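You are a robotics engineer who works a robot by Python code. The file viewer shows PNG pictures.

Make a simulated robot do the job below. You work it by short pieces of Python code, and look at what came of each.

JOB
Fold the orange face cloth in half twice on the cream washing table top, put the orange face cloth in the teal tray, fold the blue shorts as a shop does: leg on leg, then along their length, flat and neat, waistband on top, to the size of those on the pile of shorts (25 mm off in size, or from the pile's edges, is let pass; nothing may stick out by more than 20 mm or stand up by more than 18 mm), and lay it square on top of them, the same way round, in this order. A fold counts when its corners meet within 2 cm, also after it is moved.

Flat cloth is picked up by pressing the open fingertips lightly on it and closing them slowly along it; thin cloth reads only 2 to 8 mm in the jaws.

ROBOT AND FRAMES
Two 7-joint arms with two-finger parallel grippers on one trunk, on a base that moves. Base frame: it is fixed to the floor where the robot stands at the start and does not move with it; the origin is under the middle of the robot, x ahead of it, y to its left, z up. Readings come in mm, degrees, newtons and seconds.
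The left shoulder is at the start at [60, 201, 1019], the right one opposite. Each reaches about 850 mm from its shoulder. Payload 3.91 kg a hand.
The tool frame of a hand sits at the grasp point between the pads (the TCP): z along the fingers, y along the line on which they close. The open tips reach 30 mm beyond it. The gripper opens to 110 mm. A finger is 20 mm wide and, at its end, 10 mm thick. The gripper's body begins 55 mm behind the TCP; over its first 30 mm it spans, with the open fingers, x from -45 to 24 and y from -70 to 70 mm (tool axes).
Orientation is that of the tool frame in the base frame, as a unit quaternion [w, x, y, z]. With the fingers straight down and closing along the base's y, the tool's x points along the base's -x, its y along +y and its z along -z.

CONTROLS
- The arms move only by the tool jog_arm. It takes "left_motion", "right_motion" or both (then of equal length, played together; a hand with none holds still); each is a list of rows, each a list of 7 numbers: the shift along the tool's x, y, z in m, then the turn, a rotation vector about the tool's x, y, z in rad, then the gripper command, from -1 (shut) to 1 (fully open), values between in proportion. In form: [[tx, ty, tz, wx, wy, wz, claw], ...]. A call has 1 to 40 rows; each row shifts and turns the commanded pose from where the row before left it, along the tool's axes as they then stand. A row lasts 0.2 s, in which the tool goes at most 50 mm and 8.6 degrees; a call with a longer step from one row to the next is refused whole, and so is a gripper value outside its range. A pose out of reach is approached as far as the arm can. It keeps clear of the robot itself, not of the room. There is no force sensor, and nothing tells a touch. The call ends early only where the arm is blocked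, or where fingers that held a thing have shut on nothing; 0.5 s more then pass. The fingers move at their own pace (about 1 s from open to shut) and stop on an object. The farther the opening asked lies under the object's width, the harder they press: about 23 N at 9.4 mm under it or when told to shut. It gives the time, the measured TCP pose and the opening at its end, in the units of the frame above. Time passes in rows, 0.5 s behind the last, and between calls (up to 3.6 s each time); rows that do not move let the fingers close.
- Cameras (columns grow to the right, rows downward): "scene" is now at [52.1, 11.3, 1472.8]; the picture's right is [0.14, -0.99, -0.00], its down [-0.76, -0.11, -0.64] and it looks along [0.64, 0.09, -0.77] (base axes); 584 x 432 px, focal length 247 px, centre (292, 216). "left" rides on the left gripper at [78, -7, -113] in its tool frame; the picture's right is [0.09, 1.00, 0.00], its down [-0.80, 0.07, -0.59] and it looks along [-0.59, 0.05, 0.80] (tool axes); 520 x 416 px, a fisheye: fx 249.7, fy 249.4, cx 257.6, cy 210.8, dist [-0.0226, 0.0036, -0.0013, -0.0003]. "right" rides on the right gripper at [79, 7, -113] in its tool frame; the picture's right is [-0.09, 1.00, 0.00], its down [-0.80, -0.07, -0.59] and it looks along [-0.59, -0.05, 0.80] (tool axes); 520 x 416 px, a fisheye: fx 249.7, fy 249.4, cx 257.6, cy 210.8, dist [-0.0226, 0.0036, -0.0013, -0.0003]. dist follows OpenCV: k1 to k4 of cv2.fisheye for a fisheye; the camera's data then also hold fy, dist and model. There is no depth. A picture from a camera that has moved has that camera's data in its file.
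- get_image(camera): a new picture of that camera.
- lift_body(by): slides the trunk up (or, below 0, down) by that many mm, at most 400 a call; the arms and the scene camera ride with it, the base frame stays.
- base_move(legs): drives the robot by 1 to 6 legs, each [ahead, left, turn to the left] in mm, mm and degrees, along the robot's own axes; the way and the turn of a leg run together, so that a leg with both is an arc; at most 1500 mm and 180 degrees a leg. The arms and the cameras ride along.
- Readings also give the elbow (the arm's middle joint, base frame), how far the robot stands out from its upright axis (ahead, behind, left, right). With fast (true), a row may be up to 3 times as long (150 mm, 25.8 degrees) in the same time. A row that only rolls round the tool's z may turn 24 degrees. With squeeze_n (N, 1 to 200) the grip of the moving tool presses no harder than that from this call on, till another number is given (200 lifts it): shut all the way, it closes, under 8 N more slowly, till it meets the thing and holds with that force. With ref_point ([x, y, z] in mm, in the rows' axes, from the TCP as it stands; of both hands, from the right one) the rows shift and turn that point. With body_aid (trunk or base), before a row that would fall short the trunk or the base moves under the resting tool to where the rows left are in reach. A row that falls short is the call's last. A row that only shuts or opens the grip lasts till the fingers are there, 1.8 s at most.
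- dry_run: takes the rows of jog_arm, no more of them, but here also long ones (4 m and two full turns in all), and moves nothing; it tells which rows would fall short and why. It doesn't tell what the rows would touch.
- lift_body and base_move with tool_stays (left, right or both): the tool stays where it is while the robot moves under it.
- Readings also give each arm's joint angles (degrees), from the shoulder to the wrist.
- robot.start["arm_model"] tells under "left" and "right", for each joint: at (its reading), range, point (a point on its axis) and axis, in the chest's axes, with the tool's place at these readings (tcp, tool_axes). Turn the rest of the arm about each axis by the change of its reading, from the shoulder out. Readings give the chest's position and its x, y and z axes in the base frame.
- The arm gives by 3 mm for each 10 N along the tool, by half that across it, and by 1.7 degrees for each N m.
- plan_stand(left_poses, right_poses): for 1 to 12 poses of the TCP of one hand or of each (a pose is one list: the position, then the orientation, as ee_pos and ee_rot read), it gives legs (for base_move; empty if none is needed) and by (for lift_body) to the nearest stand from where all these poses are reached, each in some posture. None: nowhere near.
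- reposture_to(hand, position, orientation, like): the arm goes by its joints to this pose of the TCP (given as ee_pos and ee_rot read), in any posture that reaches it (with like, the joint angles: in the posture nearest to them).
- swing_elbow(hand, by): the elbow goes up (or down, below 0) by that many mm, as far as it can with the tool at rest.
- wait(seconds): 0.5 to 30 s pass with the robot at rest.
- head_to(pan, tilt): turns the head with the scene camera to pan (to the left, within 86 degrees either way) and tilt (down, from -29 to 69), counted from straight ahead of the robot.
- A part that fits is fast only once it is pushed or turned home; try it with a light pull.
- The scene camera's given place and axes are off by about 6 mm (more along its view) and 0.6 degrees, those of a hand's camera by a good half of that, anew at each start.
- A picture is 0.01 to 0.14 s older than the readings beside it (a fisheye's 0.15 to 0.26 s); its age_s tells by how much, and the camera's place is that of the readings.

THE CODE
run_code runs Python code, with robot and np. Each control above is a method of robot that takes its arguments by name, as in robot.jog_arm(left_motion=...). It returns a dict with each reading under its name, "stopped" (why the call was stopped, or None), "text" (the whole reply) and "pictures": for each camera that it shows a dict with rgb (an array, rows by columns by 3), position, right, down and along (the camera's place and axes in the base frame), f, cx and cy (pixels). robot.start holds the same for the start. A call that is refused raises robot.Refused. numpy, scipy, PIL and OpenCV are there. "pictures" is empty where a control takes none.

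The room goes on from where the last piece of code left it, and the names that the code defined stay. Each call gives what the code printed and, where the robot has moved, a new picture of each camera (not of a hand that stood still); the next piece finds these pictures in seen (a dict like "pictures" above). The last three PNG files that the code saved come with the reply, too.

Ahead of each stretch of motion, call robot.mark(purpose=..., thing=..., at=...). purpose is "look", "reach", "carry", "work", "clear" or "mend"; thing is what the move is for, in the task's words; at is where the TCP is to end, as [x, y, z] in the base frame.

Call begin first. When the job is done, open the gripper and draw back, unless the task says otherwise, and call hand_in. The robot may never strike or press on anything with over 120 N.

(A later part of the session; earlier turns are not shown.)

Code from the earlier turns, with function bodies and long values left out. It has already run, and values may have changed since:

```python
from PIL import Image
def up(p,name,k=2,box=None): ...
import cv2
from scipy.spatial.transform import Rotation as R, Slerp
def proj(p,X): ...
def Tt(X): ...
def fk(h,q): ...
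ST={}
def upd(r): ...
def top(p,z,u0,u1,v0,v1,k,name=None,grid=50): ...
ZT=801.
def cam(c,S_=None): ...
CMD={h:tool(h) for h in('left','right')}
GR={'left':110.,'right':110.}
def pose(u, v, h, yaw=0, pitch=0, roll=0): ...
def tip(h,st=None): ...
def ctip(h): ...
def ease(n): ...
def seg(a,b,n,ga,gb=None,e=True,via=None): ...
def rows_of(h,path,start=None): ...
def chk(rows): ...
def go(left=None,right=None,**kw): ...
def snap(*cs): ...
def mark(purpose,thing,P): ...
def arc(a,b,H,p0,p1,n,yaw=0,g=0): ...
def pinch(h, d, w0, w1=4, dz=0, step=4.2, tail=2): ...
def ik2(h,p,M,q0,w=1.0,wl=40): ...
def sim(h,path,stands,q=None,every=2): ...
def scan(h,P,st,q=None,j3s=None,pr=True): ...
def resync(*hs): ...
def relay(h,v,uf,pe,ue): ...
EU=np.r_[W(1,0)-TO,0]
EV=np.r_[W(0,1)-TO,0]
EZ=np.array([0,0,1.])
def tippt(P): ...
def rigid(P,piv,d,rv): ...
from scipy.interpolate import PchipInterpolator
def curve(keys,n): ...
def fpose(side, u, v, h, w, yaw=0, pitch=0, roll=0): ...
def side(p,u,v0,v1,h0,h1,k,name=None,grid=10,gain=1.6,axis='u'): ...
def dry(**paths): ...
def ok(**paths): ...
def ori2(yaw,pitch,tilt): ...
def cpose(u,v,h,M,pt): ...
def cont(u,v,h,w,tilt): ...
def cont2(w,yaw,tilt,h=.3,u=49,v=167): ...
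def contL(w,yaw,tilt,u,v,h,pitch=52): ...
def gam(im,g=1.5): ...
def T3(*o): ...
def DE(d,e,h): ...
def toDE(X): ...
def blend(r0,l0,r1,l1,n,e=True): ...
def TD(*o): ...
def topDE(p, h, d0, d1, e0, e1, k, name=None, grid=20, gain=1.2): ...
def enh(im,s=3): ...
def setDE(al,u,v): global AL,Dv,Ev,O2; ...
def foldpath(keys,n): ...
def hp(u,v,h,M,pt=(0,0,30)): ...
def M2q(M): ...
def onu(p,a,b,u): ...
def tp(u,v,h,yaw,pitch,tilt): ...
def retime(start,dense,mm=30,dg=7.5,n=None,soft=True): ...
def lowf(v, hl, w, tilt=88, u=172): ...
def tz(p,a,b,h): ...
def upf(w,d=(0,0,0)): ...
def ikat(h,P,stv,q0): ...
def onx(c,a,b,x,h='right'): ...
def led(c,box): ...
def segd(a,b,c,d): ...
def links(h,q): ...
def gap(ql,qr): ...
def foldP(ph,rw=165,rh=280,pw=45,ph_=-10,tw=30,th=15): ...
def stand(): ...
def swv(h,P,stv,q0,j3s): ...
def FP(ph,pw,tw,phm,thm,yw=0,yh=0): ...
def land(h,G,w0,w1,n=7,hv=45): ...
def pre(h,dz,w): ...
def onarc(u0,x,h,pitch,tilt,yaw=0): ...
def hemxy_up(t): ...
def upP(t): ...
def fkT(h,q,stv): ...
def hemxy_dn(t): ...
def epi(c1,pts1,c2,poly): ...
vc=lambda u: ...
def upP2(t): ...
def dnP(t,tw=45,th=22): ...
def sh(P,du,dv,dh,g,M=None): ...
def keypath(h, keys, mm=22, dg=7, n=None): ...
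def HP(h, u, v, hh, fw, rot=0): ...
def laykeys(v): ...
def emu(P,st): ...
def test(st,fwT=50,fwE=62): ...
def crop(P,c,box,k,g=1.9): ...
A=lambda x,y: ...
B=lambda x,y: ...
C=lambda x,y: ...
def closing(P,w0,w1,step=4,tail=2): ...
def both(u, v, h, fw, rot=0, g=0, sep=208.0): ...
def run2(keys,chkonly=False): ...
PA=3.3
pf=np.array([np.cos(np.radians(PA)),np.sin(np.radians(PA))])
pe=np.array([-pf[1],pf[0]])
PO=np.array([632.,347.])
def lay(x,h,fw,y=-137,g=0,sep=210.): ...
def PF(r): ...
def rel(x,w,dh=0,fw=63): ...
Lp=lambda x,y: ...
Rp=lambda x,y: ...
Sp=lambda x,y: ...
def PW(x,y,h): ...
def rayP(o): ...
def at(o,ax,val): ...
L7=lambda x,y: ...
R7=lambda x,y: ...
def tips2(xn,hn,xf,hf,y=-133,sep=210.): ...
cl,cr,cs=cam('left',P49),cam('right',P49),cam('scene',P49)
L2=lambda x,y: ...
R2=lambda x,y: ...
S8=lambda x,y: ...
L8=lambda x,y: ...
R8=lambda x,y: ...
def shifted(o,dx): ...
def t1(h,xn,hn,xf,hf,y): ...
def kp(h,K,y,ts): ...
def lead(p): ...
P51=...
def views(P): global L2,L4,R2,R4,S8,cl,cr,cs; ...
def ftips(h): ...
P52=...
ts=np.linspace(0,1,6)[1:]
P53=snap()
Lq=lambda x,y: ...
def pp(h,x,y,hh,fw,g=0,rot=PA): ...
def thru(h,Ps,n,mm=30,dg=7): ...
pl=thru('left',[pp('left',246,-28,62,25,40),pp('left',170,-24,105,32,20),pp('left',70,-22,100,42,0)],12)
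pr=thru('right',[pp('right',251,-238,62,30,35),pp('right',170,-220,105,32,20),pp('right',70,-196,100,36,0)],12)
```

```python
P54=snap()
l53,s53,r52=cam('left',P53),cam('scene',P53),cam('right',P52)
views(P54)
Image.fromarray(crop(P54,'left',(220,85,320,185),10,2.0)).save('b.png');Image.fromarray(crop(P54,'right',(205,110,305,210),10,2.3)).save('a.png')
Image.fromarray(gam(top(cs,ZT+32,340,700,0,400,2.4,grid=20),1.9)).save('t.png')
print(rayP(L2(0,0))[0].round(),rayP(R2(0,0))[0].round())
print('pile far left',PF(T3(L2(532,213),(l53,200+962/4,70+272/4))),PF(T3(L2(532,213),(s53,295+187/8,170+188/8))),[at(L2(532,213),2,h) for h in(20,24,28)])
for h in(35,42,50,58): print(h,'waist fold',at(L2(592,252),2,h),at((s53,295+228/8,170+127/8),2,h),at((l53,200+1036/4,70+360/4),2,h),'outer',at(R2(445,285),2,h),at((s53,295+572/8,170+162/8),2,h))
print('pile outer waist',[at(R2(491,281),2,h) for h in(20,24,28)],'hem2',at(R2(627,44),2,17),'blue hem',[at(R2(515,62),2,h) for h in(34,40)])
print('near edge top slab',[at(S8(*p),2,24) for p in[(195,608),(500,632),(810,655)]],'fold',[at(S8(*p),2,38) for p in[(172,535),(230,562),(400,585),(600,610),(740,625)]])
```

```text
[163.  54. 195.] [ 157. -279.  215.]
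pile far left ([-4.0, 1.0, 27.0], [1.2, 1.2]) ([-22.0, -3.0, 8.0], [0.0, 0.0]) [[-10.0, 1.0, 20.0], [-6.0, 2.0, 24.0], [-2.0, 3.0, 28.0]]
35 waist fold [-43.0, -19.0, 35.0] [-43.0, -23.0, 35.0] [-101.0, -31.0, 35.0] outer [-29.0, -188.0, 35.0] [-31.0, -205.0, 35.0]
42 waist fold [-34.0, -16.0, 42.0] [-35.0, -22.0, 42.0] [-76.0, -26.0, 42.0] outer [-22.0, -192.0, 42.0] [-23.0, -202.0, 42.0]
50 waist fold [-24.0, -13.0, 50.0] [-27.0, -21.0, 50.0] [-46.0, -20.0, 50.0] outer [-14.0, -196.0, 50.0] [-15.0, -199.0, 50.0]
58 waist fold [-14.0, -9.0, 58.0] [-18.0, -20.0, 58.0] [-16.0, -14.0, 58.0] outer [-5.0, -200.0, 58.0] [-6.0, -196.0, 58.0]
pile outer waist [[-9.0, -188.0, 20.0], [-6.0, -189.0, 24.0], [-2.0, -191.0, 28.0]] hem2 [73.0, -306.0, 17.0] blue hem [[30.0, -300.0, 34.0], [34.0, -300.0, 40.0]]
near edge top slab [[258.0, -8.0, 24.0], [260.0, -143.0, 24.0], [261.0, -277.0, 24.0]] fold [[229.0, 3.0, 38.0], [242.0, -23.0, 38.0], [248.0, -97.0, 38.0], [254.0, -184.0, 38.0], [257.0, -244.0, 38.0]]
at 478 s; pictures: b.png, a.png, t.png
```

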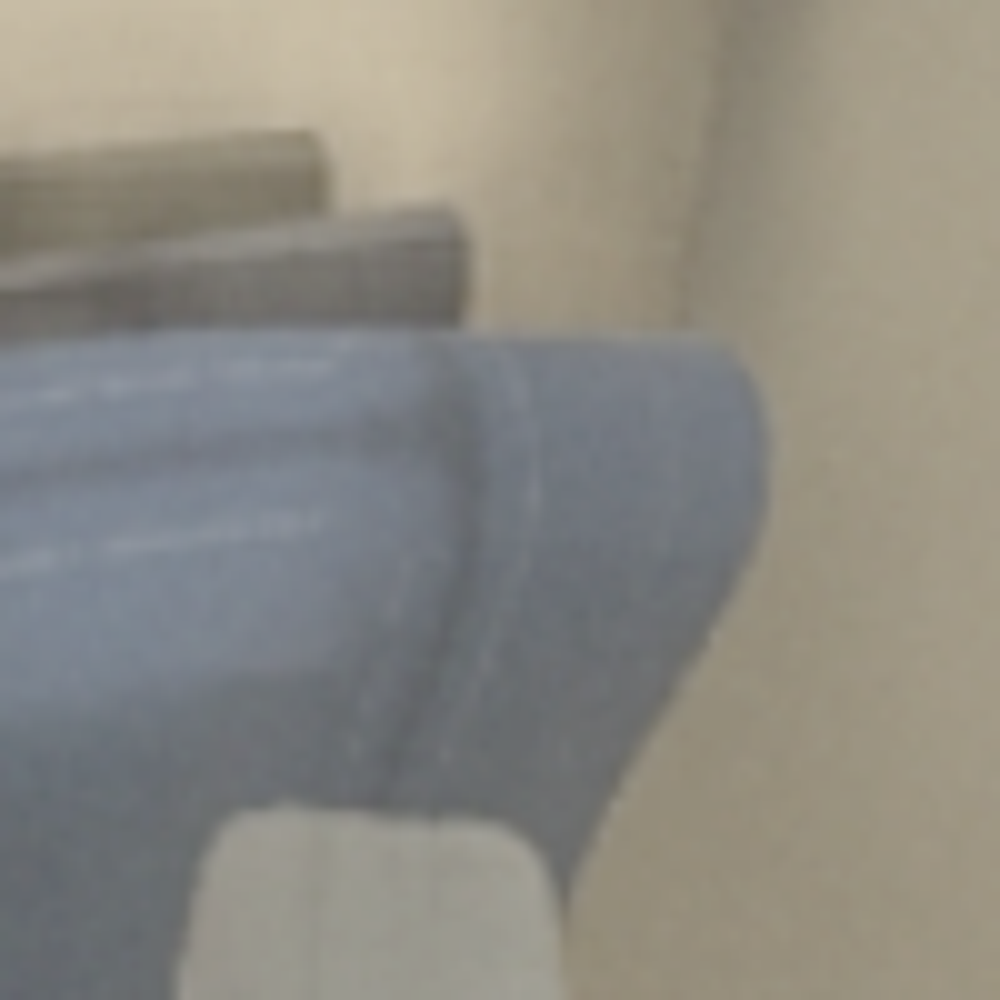

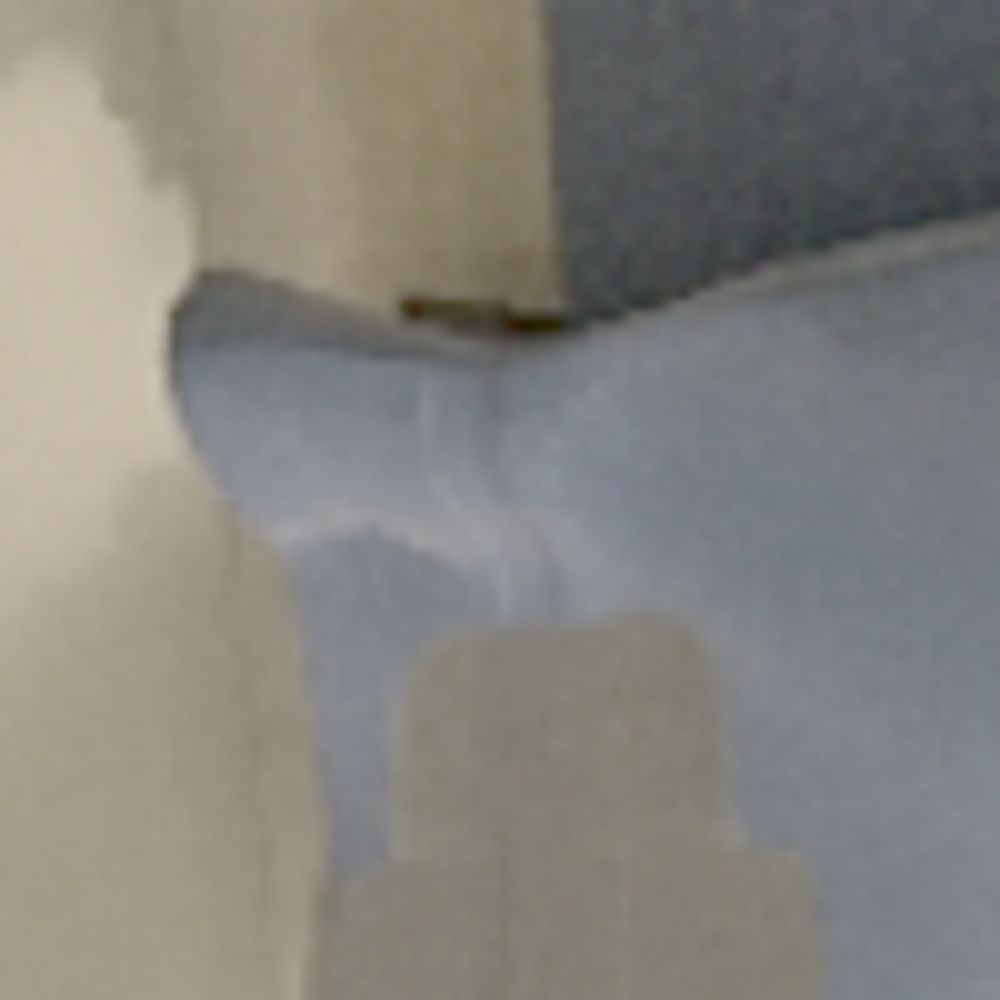

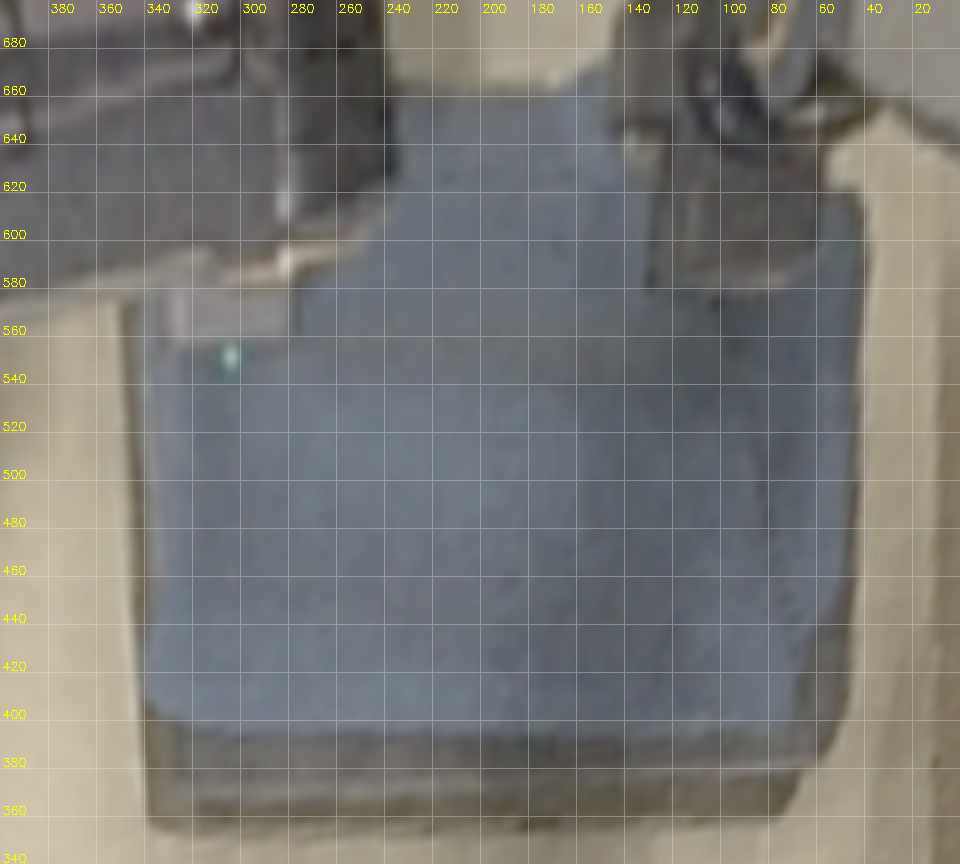

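```python
r51,r52=cam('right',P51),cam('right',P52)
Image.fromarray(np.vstack([crop(P51,'right',(120,78,190,118),14,2.4),crop(P52,'right',(85,90,155,130),14,2.4)])).save('a.png')
for h in(22,28,32,36,40,44): print(h,'upper',at((r51,100+128/4,60+133/4),2,h),at(R2(520,55),2,h),'lower',at((r51,100+176/4,60+141/4),2,h),at((r52,100+30/4,60+200/4),2,h))
Image.fromarray(crop(P54,'right',(240,10,400,130),6,2.3)).save('b.png')
```

```text
22 upper [-8.0, -300.0, 22.0] [24.0, -305.0, 22.0] lower [47.0, -296.0, 22.0] [49.0, -295.0, 22.0]
28 upper [14.0, -301.0, 28.0] [29.0, -304.0, 28.0] lower [66.0, -297.0, 28.0] [62.0, -297.0, 28.0]
32 upper [28.0, -302.0, 32.0] [31.0, -303.0, 32.0] lower [79.0, -298.0, 32.0] [71.0, -297.0, 32.0]
36 upper [43.0, -303.0, 36.0] [34.0, -303.0, 36.0] lower [91.0, -299.0, 36.0] [79.0, -298.0, 36.0]
40 upper [58.0, -304.0, 40.0] [37.0, -302.0, 40.0] lower [104.0, -300.0, 40.0] [88.0, -299.0, 40.0]
44 upper [73.0, -305.0, 44.0] [40.0, -302.0, 44.0] lower [116.0, -301.0, 44.0] [96.0, -300.0, 44.0]
at 478 s; pictures: a.png, b.png
```

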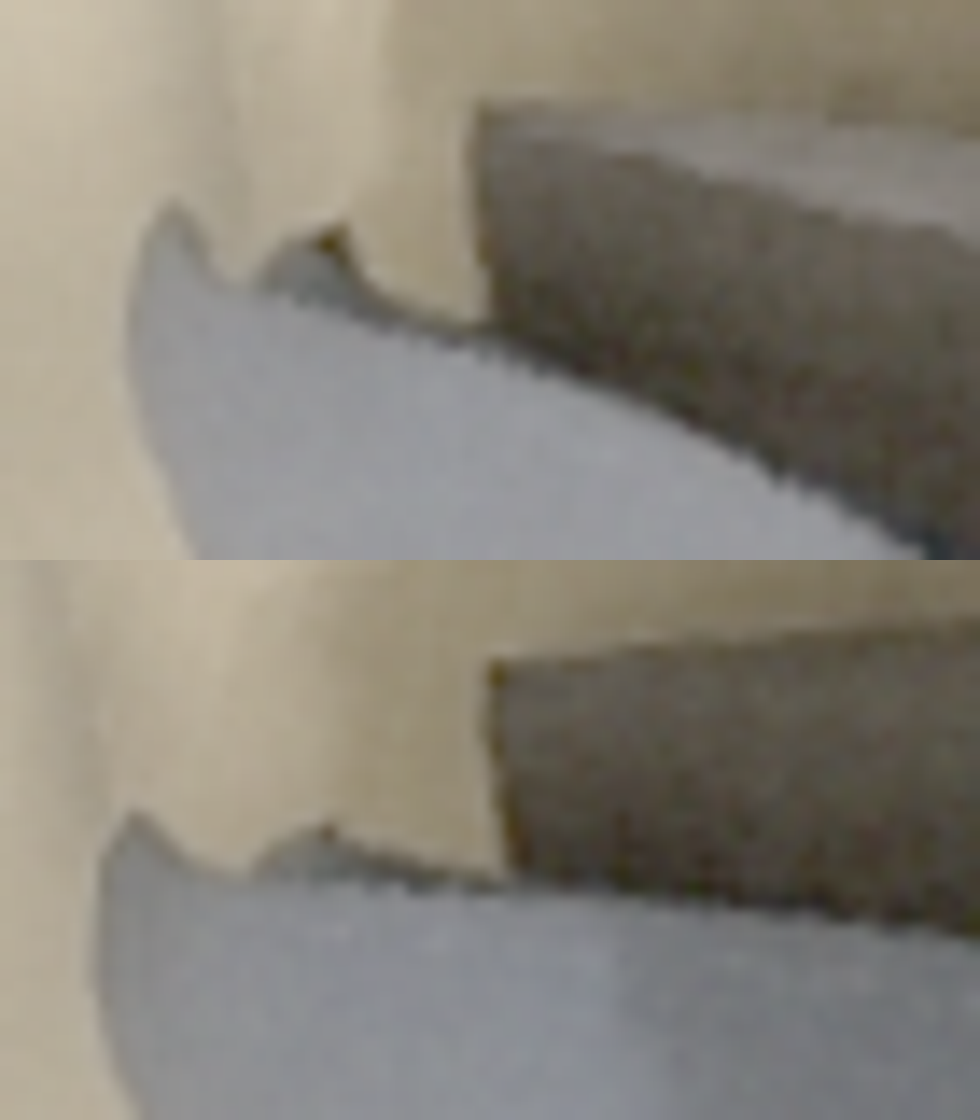

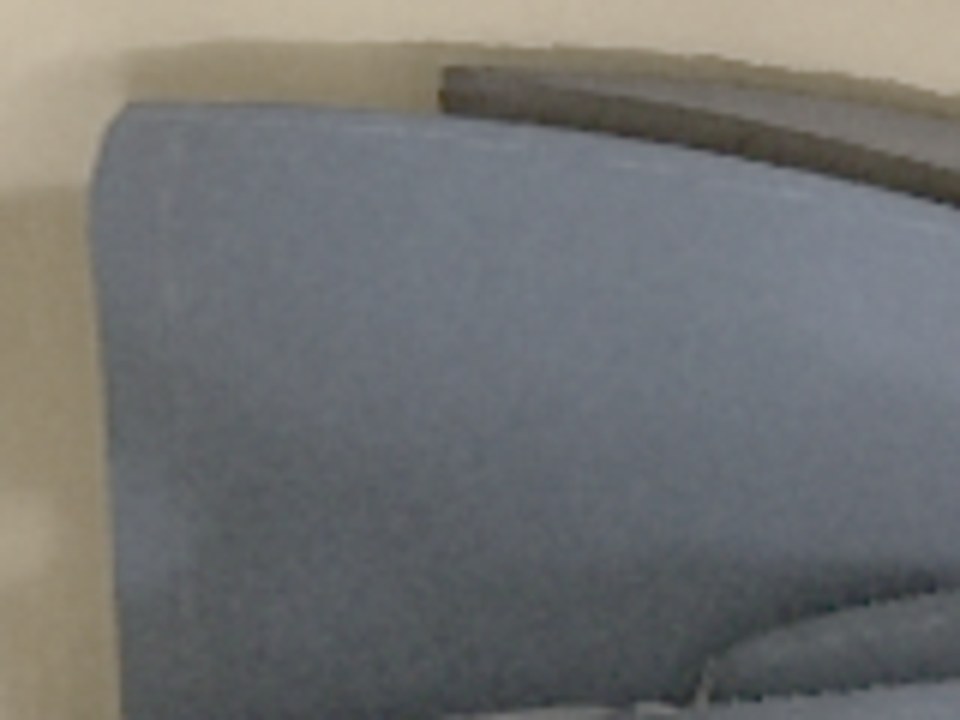

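```python
pl=thru('left',[pp('left',10,-15,88,47),pp('left',-7,-14,66,48)],6)+seg(pp('left',-7,-14,66,48),pp('left',-7,-14,38.5,48),5,0)
pr=thru('right',[pp('right',12,-191,86,38),pp('right',-5,-190,64,38)],6)+seg(pp('right',-5,-190,64,38),pp('right',-5,-190,37.5,38),5,0)
if ok(left=pl,right=pr):
    mark('work','blue shorts',pr[-1]);go(left=pl,right=pr)
    P55=snap()
    up(gam(P55['right']['rgb'],2.1),'r.png',4,(140,40,400,250));up(gam(P55['left']['rgb'],1.9),'l.png',4,(110,60,370,260))
```

```text
every row is in reach
left t 480.7 tip [640.5 334.8  43.3] cmd [639.8 333.4  38.5] rot err 0.4 w 0.0 q [-13.  92.  13.  33. -87.  34. -19.] chest z 1114.8
right t 480.7 tip [648.8 158.2  41.3] cmd [647.9 157.6  37.5] rot err 0.4 w 0.0 q [ -1.  80. -10.  37. -12.  25. -88.] chest z 1114.8
at 481 s; pictures: scene, right, left, r.png, l.png
```

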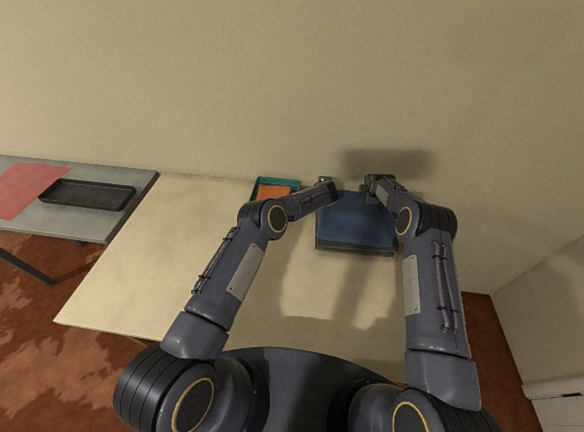

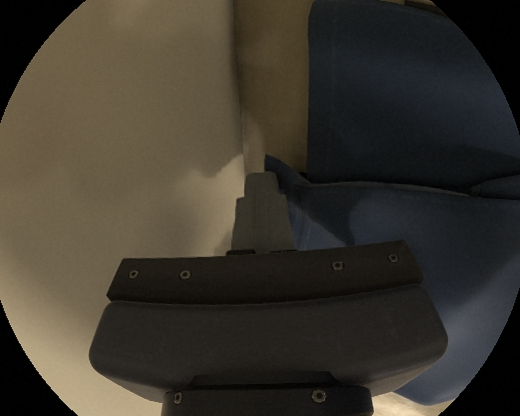

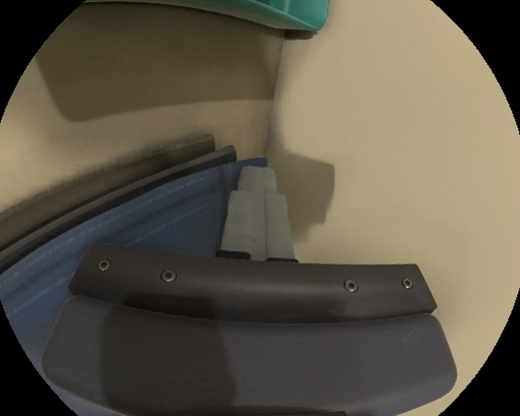

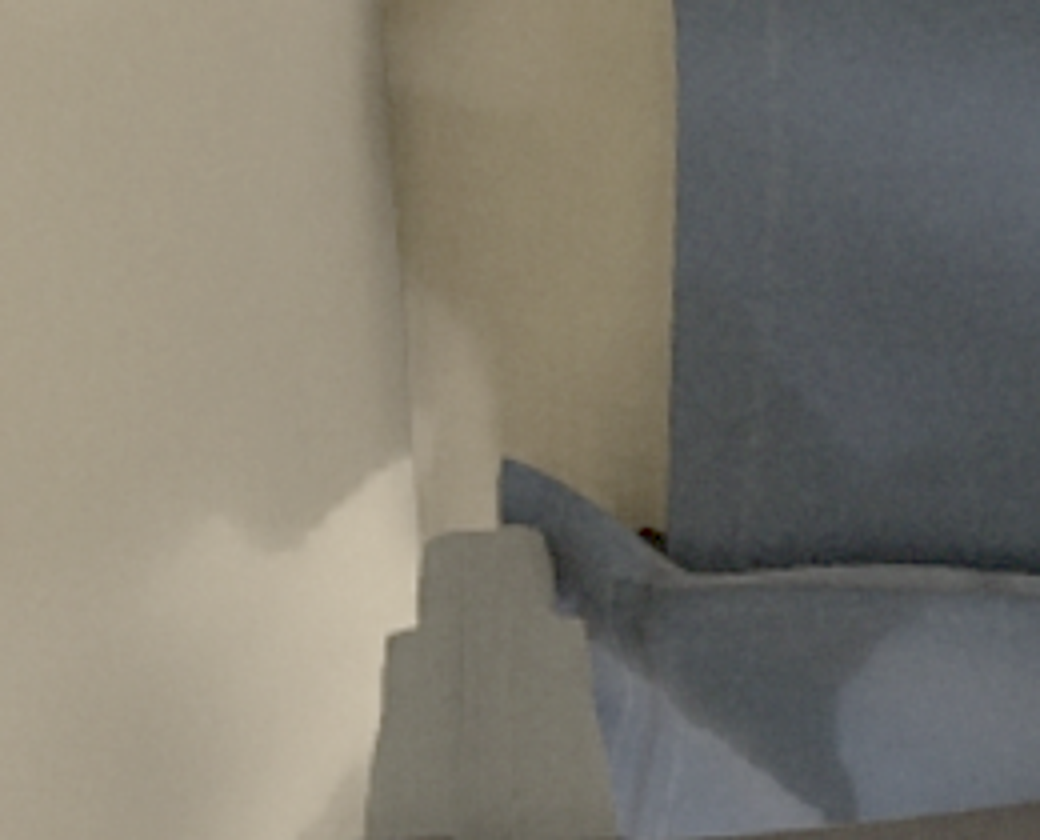

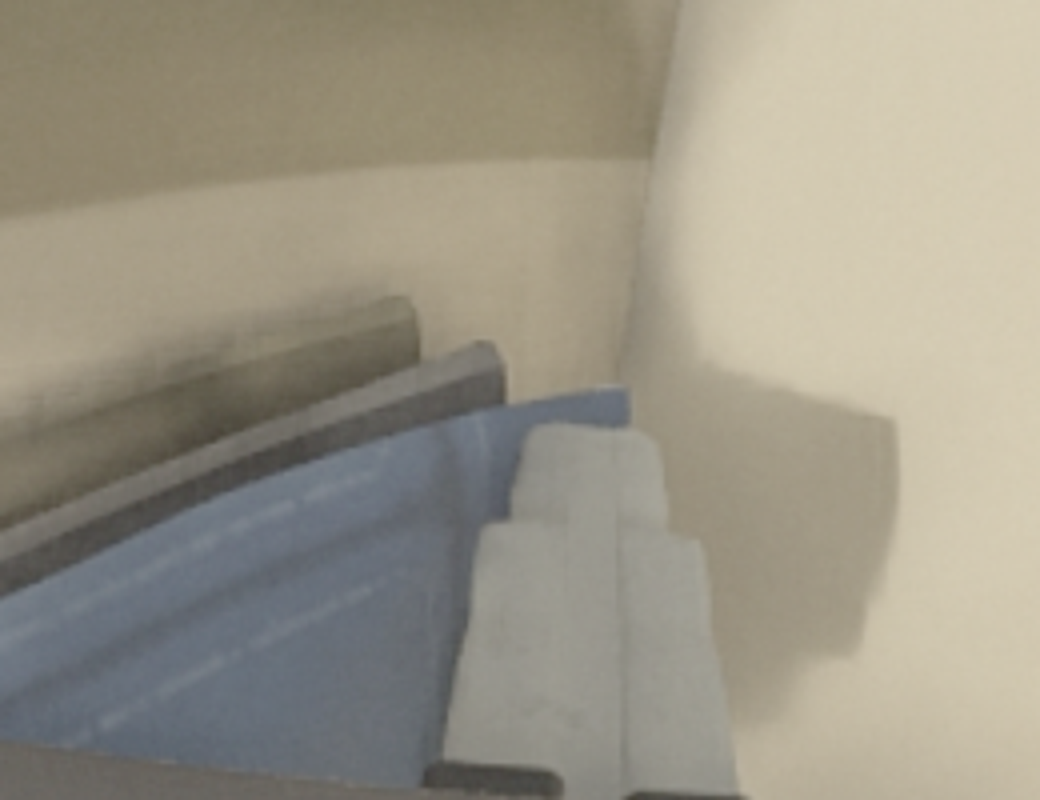

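```python
upd(robot.wait(seconds=9))
def lookR(x,y,hh,pitch,fw,g=60):
    c=PO-x*pf+y*pe;return (*tp(c[0],c[1],hh,90+PA,pitch,-fw),g)
G=lookR(150,-345,72,52,25)
q,e=ikat('right',G,stand(),np.array(ST['right_joint angles']));print(e,q.round(),(fk('right',q)[2][3]+stand()[:3]-[0,0,ZT]).round(),PF(Tt(G[0]+G[1]@[79,7,-113])-[0,0,ZT]))
pr=thru('right',[pp('right',-5,-190,62,38),pp('right',20,-215,92,37,10),lookR(90,-300,95,30,30,40),G],14)
pl=thru('left',[pp('left',-7,-14,64,48),pp('left',25,-14,92,45),pp('left',90,-16,100,36)],10)
if ok(left=pl,right=pr):
    mark('look','blue shorts',G);go(left=pl,right=pr)
    P56=snap()
    Image.fromarray(np.rot90(crop(P56,'right',(60,60,460,280),3,2.0),2)).save('r.png');up(gam(P56['left']['rgb'],1.9),'l.png',2)
    up(gam(P56['scene']['rgb'],1.6),'s.png',8,(295,170,415,280))
```

```text
15.13420187753503 [  33.   88.   21.    3.   16.   95. -138.] [173. -30. 265.] ([167.0, -506.0, 92.0], None)
right hand would fall short: row 13, 14 (row 13: joint 4 at its end (1 is at the shoulder); short by 10.0 mm and 3.0 degrees; no clear posture reaches the last pose from here; it does with the base 100.0 mm ahead and 0.0 to the left; it does with the tool turned by [4.0, -21.0, -21.0] degrees about the base axes; with body_aid the robot looks for a place from which the rows are in reach)
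at 490 s; pictures: scene
```

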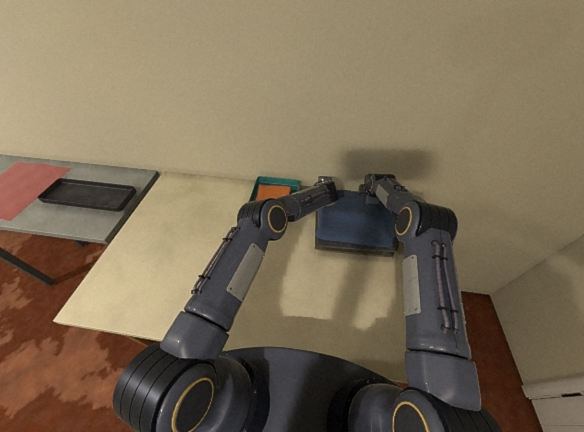

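```python
def lookR(x,y,hh,pitch,fw,g=60,dy=0):
    c=PO-x*pf+y*pe;return (*tp(c[0],c[1],hh,90+PA+dy,pitch,-fw),g)
G=lookR(185,-335,70,52,25,60,-16)
q,e=ikat('right',G,stand(),np.array(ST['right_joint angles']));print(e,q.round(),(fk('right',q)[2][3]+stand()[:3]-[0,0,ZT]).round(),PF(Tt(G[0]+G[1]@[79,7,-113])-[0,0,ZT]))
pr=thru('right',[pp('right',-5,-190,62,38),pp('right',20,-210,92,37,10),lookR(115,-285,95,28,30,40,-8),G],14)
if ok(left=pl,right=pr):
    mark('look','blue shorts',G);go(left=pl,right=pr)
    P56=snap()
    Image.fromarray(np.rot90(crop(P56,'right',(60,40,460,280),3,2.0),2)).save('r.png');up(gam(P56['left']['rgb'],1.9),'l.png',2)
    up(gam(P56['scene']['rgb'],1.6),'s.png',8,(295,170,415,280))
```

```text
0.02608541117854134 [  49.   69.   35.   53.    8.   58. -135.] [  96. -118.  347.] ([246.0, -485.0, 90.0], None)
every row is in reach
left t 492.8 tip [543.3 326.5 100. ] cmd [543.1 325.8 100. ] rot err 0.1 w 0.0 q [-13.  72.  18.  61. -80.  43. -18.] chest z 1114.2
right t 492.8 tip [466.1   1.9  63.5] cmd [466.6   1.9  63.2] rot err 0.2 w 58.5 q [  50.   68.   36.   56.    8.   57. -135.] chest z 1114.2
at 493 s; pictures: scene, right, left, r.png, l.png, s.png
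```

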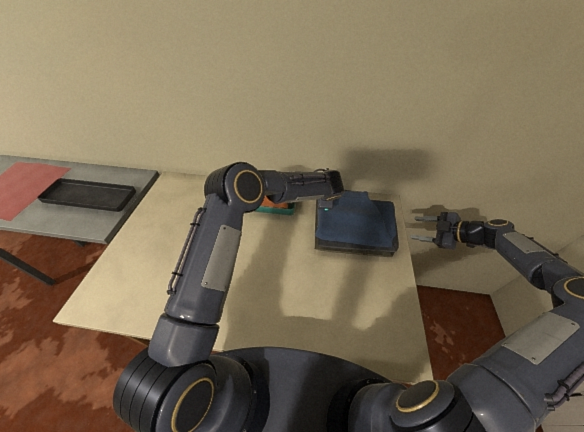

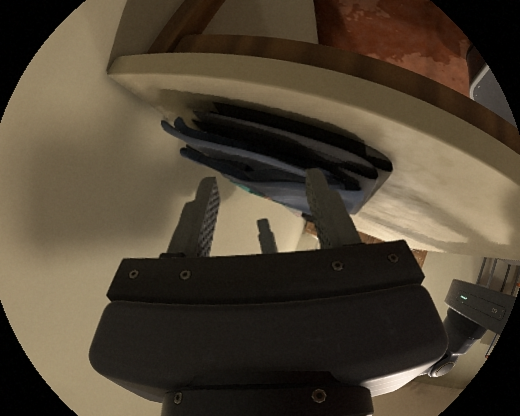

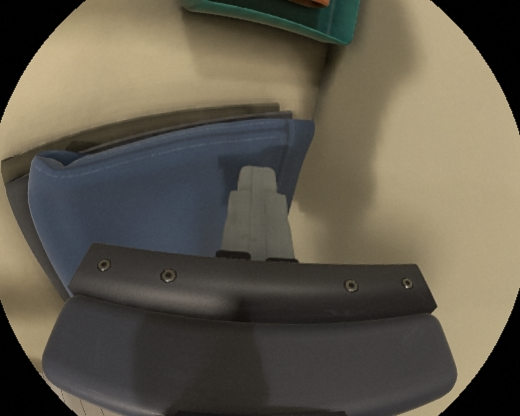

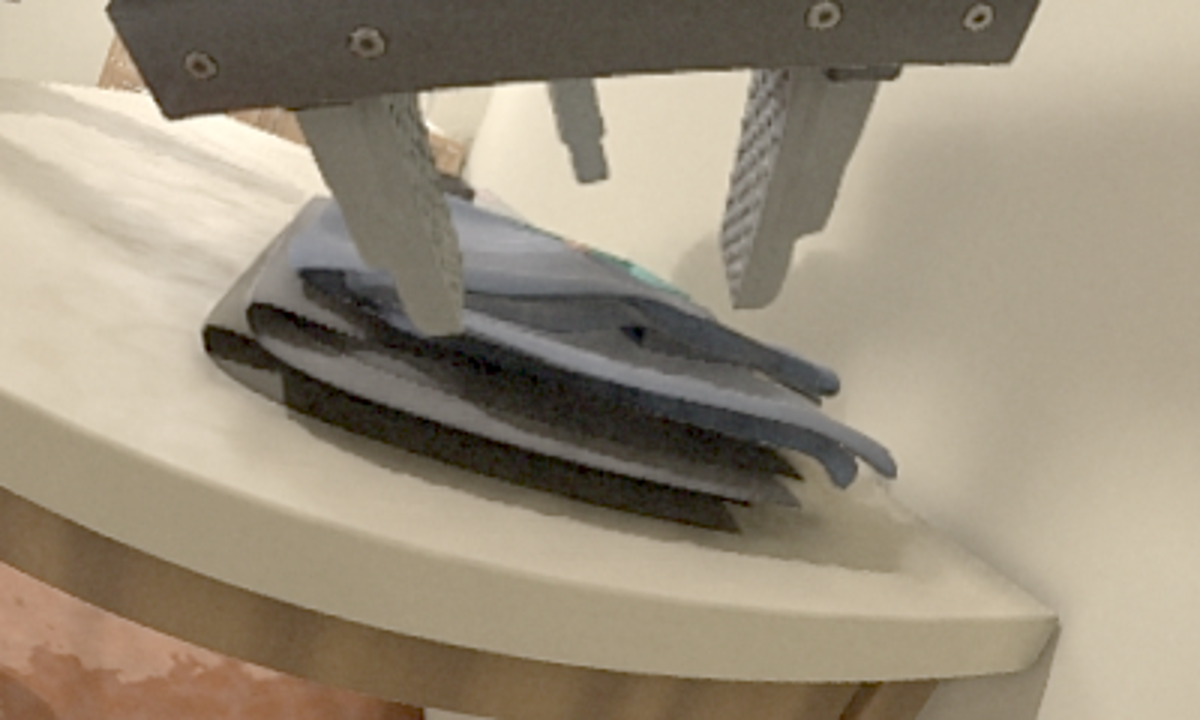

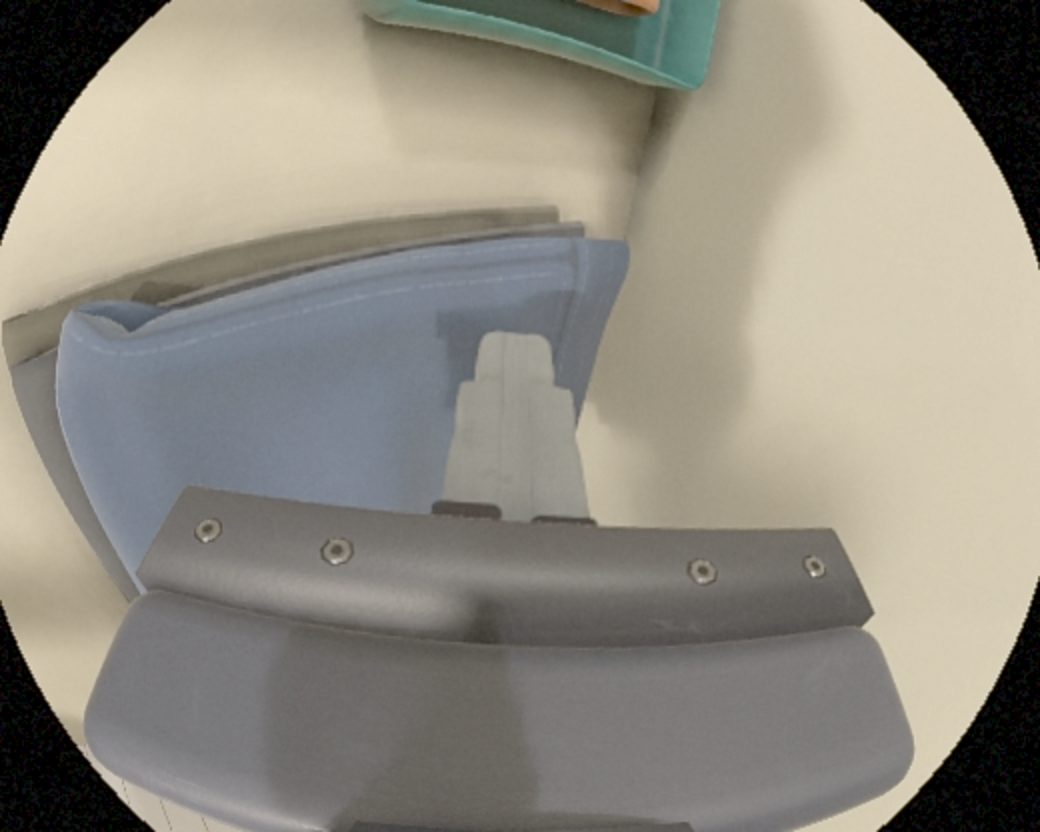

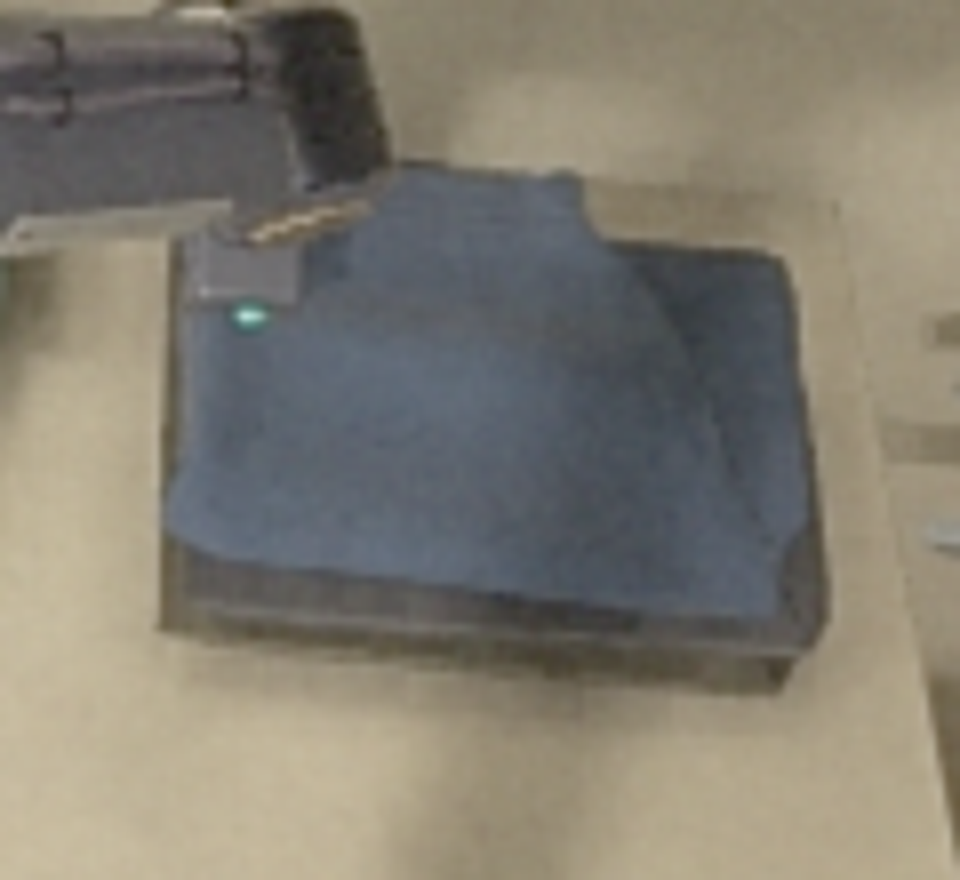

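```python
P56=snap();views(P56)
def sideP(p,y,x0,x1,h0,h1,k,g=2.2,grid=10):
    H=int((h1-h0)*k);Wd=int((x1-x0)*k);hs=h1-(np.arange(H)+.5)/k;xs=x1-(np.arange(Wd)+.5)/k
    Hh,X=np.meshgrid(hs,xs,indexing='ij');F=pf[0]*EU+pf[1]*EV
    Q=PW(0,y,0)-X[...,None]*F+Hh[...,None]*EZ
    uv=proj(p,Q).astype('float32')-.5
    im=gam(cv2.remap(np.ascontiguousarray(p['rgb']).astype('uint8'),uv[...,0],uv[...,1],cv2.INTER_CUBIC),g);ov=im.copy()
    for h in np.arange(np.ceil(h0/grid)*grid,h1,grid): r=int((h1-h)*k);cv2.line(ov,(0,r),(Wd,r),(255,255,255),1)
    for x in np.arange(np.ceil(x0/20)*20,x1,20): c=int((x1-x)*k);cv2.line(ov,(c,0),(c,H),(255,255,255),1)
    im=cv2.addWeighted(im,.8,ov,.2,0)
    for h in np.arange(np.ceil(h0/grid)*grid,h1,grid): cv2.putText(im,str(int(h)),(2,int((h1-h)*k)-2),0,.45,(255,0,0),1)
    for x in np.arange(np.ceil(x0/20)*20,x1,20): cv2.putText(im,str(int(x)),(int((x1-x)*k)+2,12),0,.45,(255,0,0),1)
    return im
Image.fromarray(np.vstack([sideP(cr,y,-50,300,-5,75,4.5) for y in(-299,-200,-15)])).save('t.png')
Rr=lambda x,y:(cr,460-x/3,280-y/3)
print('upper hem',PF(T3(Rr(893,472),(r51,100+128/4,60+133/4),(cam('right',P54),260,27.5))))
print('lower hem',PF(T3(Rr(842,488),(r51,100+176/4,60+141/4))),PF(T3(Rr(856,468),(r51,100+166/4,60+143/4))))
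print('waist outer',PF(T3(Rr(832,378),S8(575,177))))
```

```text
upper hem ([35.0, -302.0, 34.0], [1.6, 0.4, 1.7])
lower hem ([52.0, -296.0, 23.0], [0.6, 0.6]) ([51.0, -296.0, 29.0], [2.2, 2.2])
waist outer ([-5.0, -200.0, 47.0], [1.0, 1.0])
at 493 s; pictures: t.png
```

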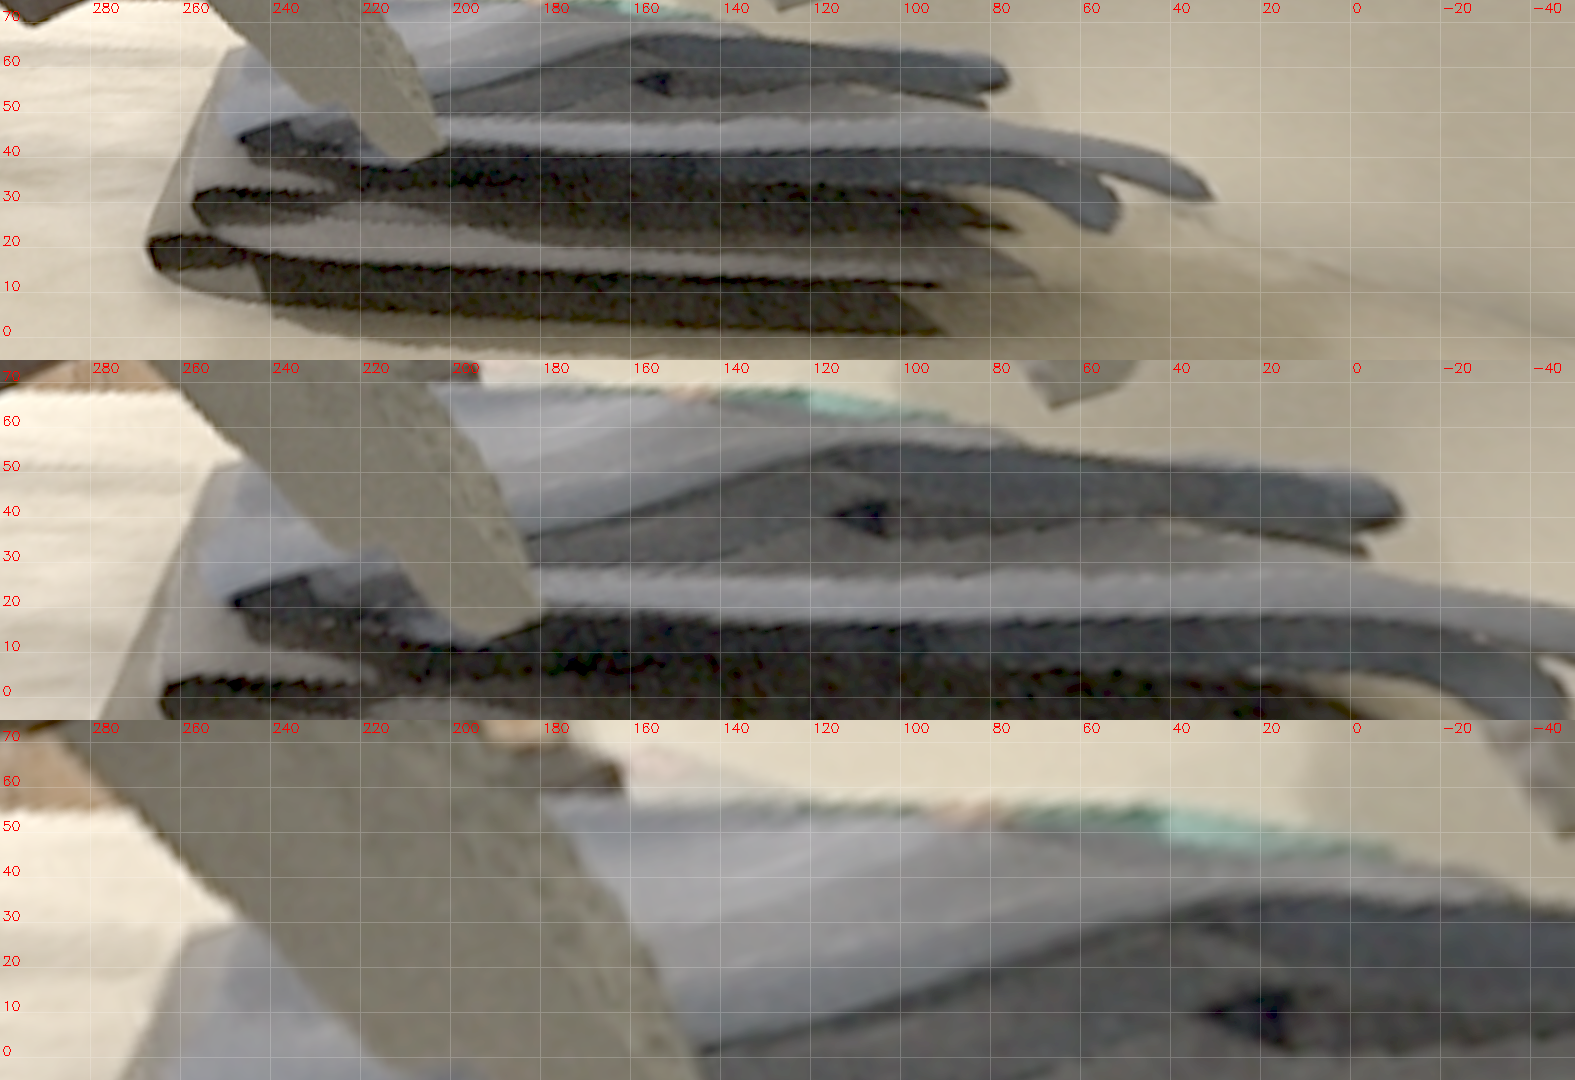

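```python
pr=thru('right',[lookR(160,-300,92,28,27,30,-8),pp('right',132,-243,84,28),pp('right',130,-240,70,28)],11)+seg(pp('right',130,-240,70,28),pp('right',130,-240,41.5,28),5,0)
pl=thru('left',[pp('left',70,-14,80,40),pp('left',65,-14,68,40)],11)+seg(pp('left',65,-14,68,40),pp('left',65,-14,41.5,40),5,0)
if ok(left=pl,right=pr):
    mark('work','blue shorts',pr[-1]);go(left=pl,right=pr)
    upd(robot.wait(seconds=6))
    P57=snap()
    up(gam(P57['right']['rgb'],2.1),'r.png',2);up(gam(P57['left']['rgb'],1.9),'l.png',2)
    up(gam(P57['scene']['rgb'],1.6),'s.png',8,(295,170,415,280))
```

```text
every row is in reach
left t 496.5 tip [568.4 329.6  43.1] cmd [567.9 329.3  41.5] rot err 0.4 w 0.0 q [-13.  81.  14.  55. -89.  38. -10.] chest z 1114.6
right t 496.5 tip [516.3  99.7  43.3] cmd [516.   99.9  41.5] rot err 0.1 w 0.0 q [  2.  60. -10.  74. -17.  17. -89.] chest z 1114.6
at 502 s; pictures: scene, right, left, r.png, l.png, s.png
```

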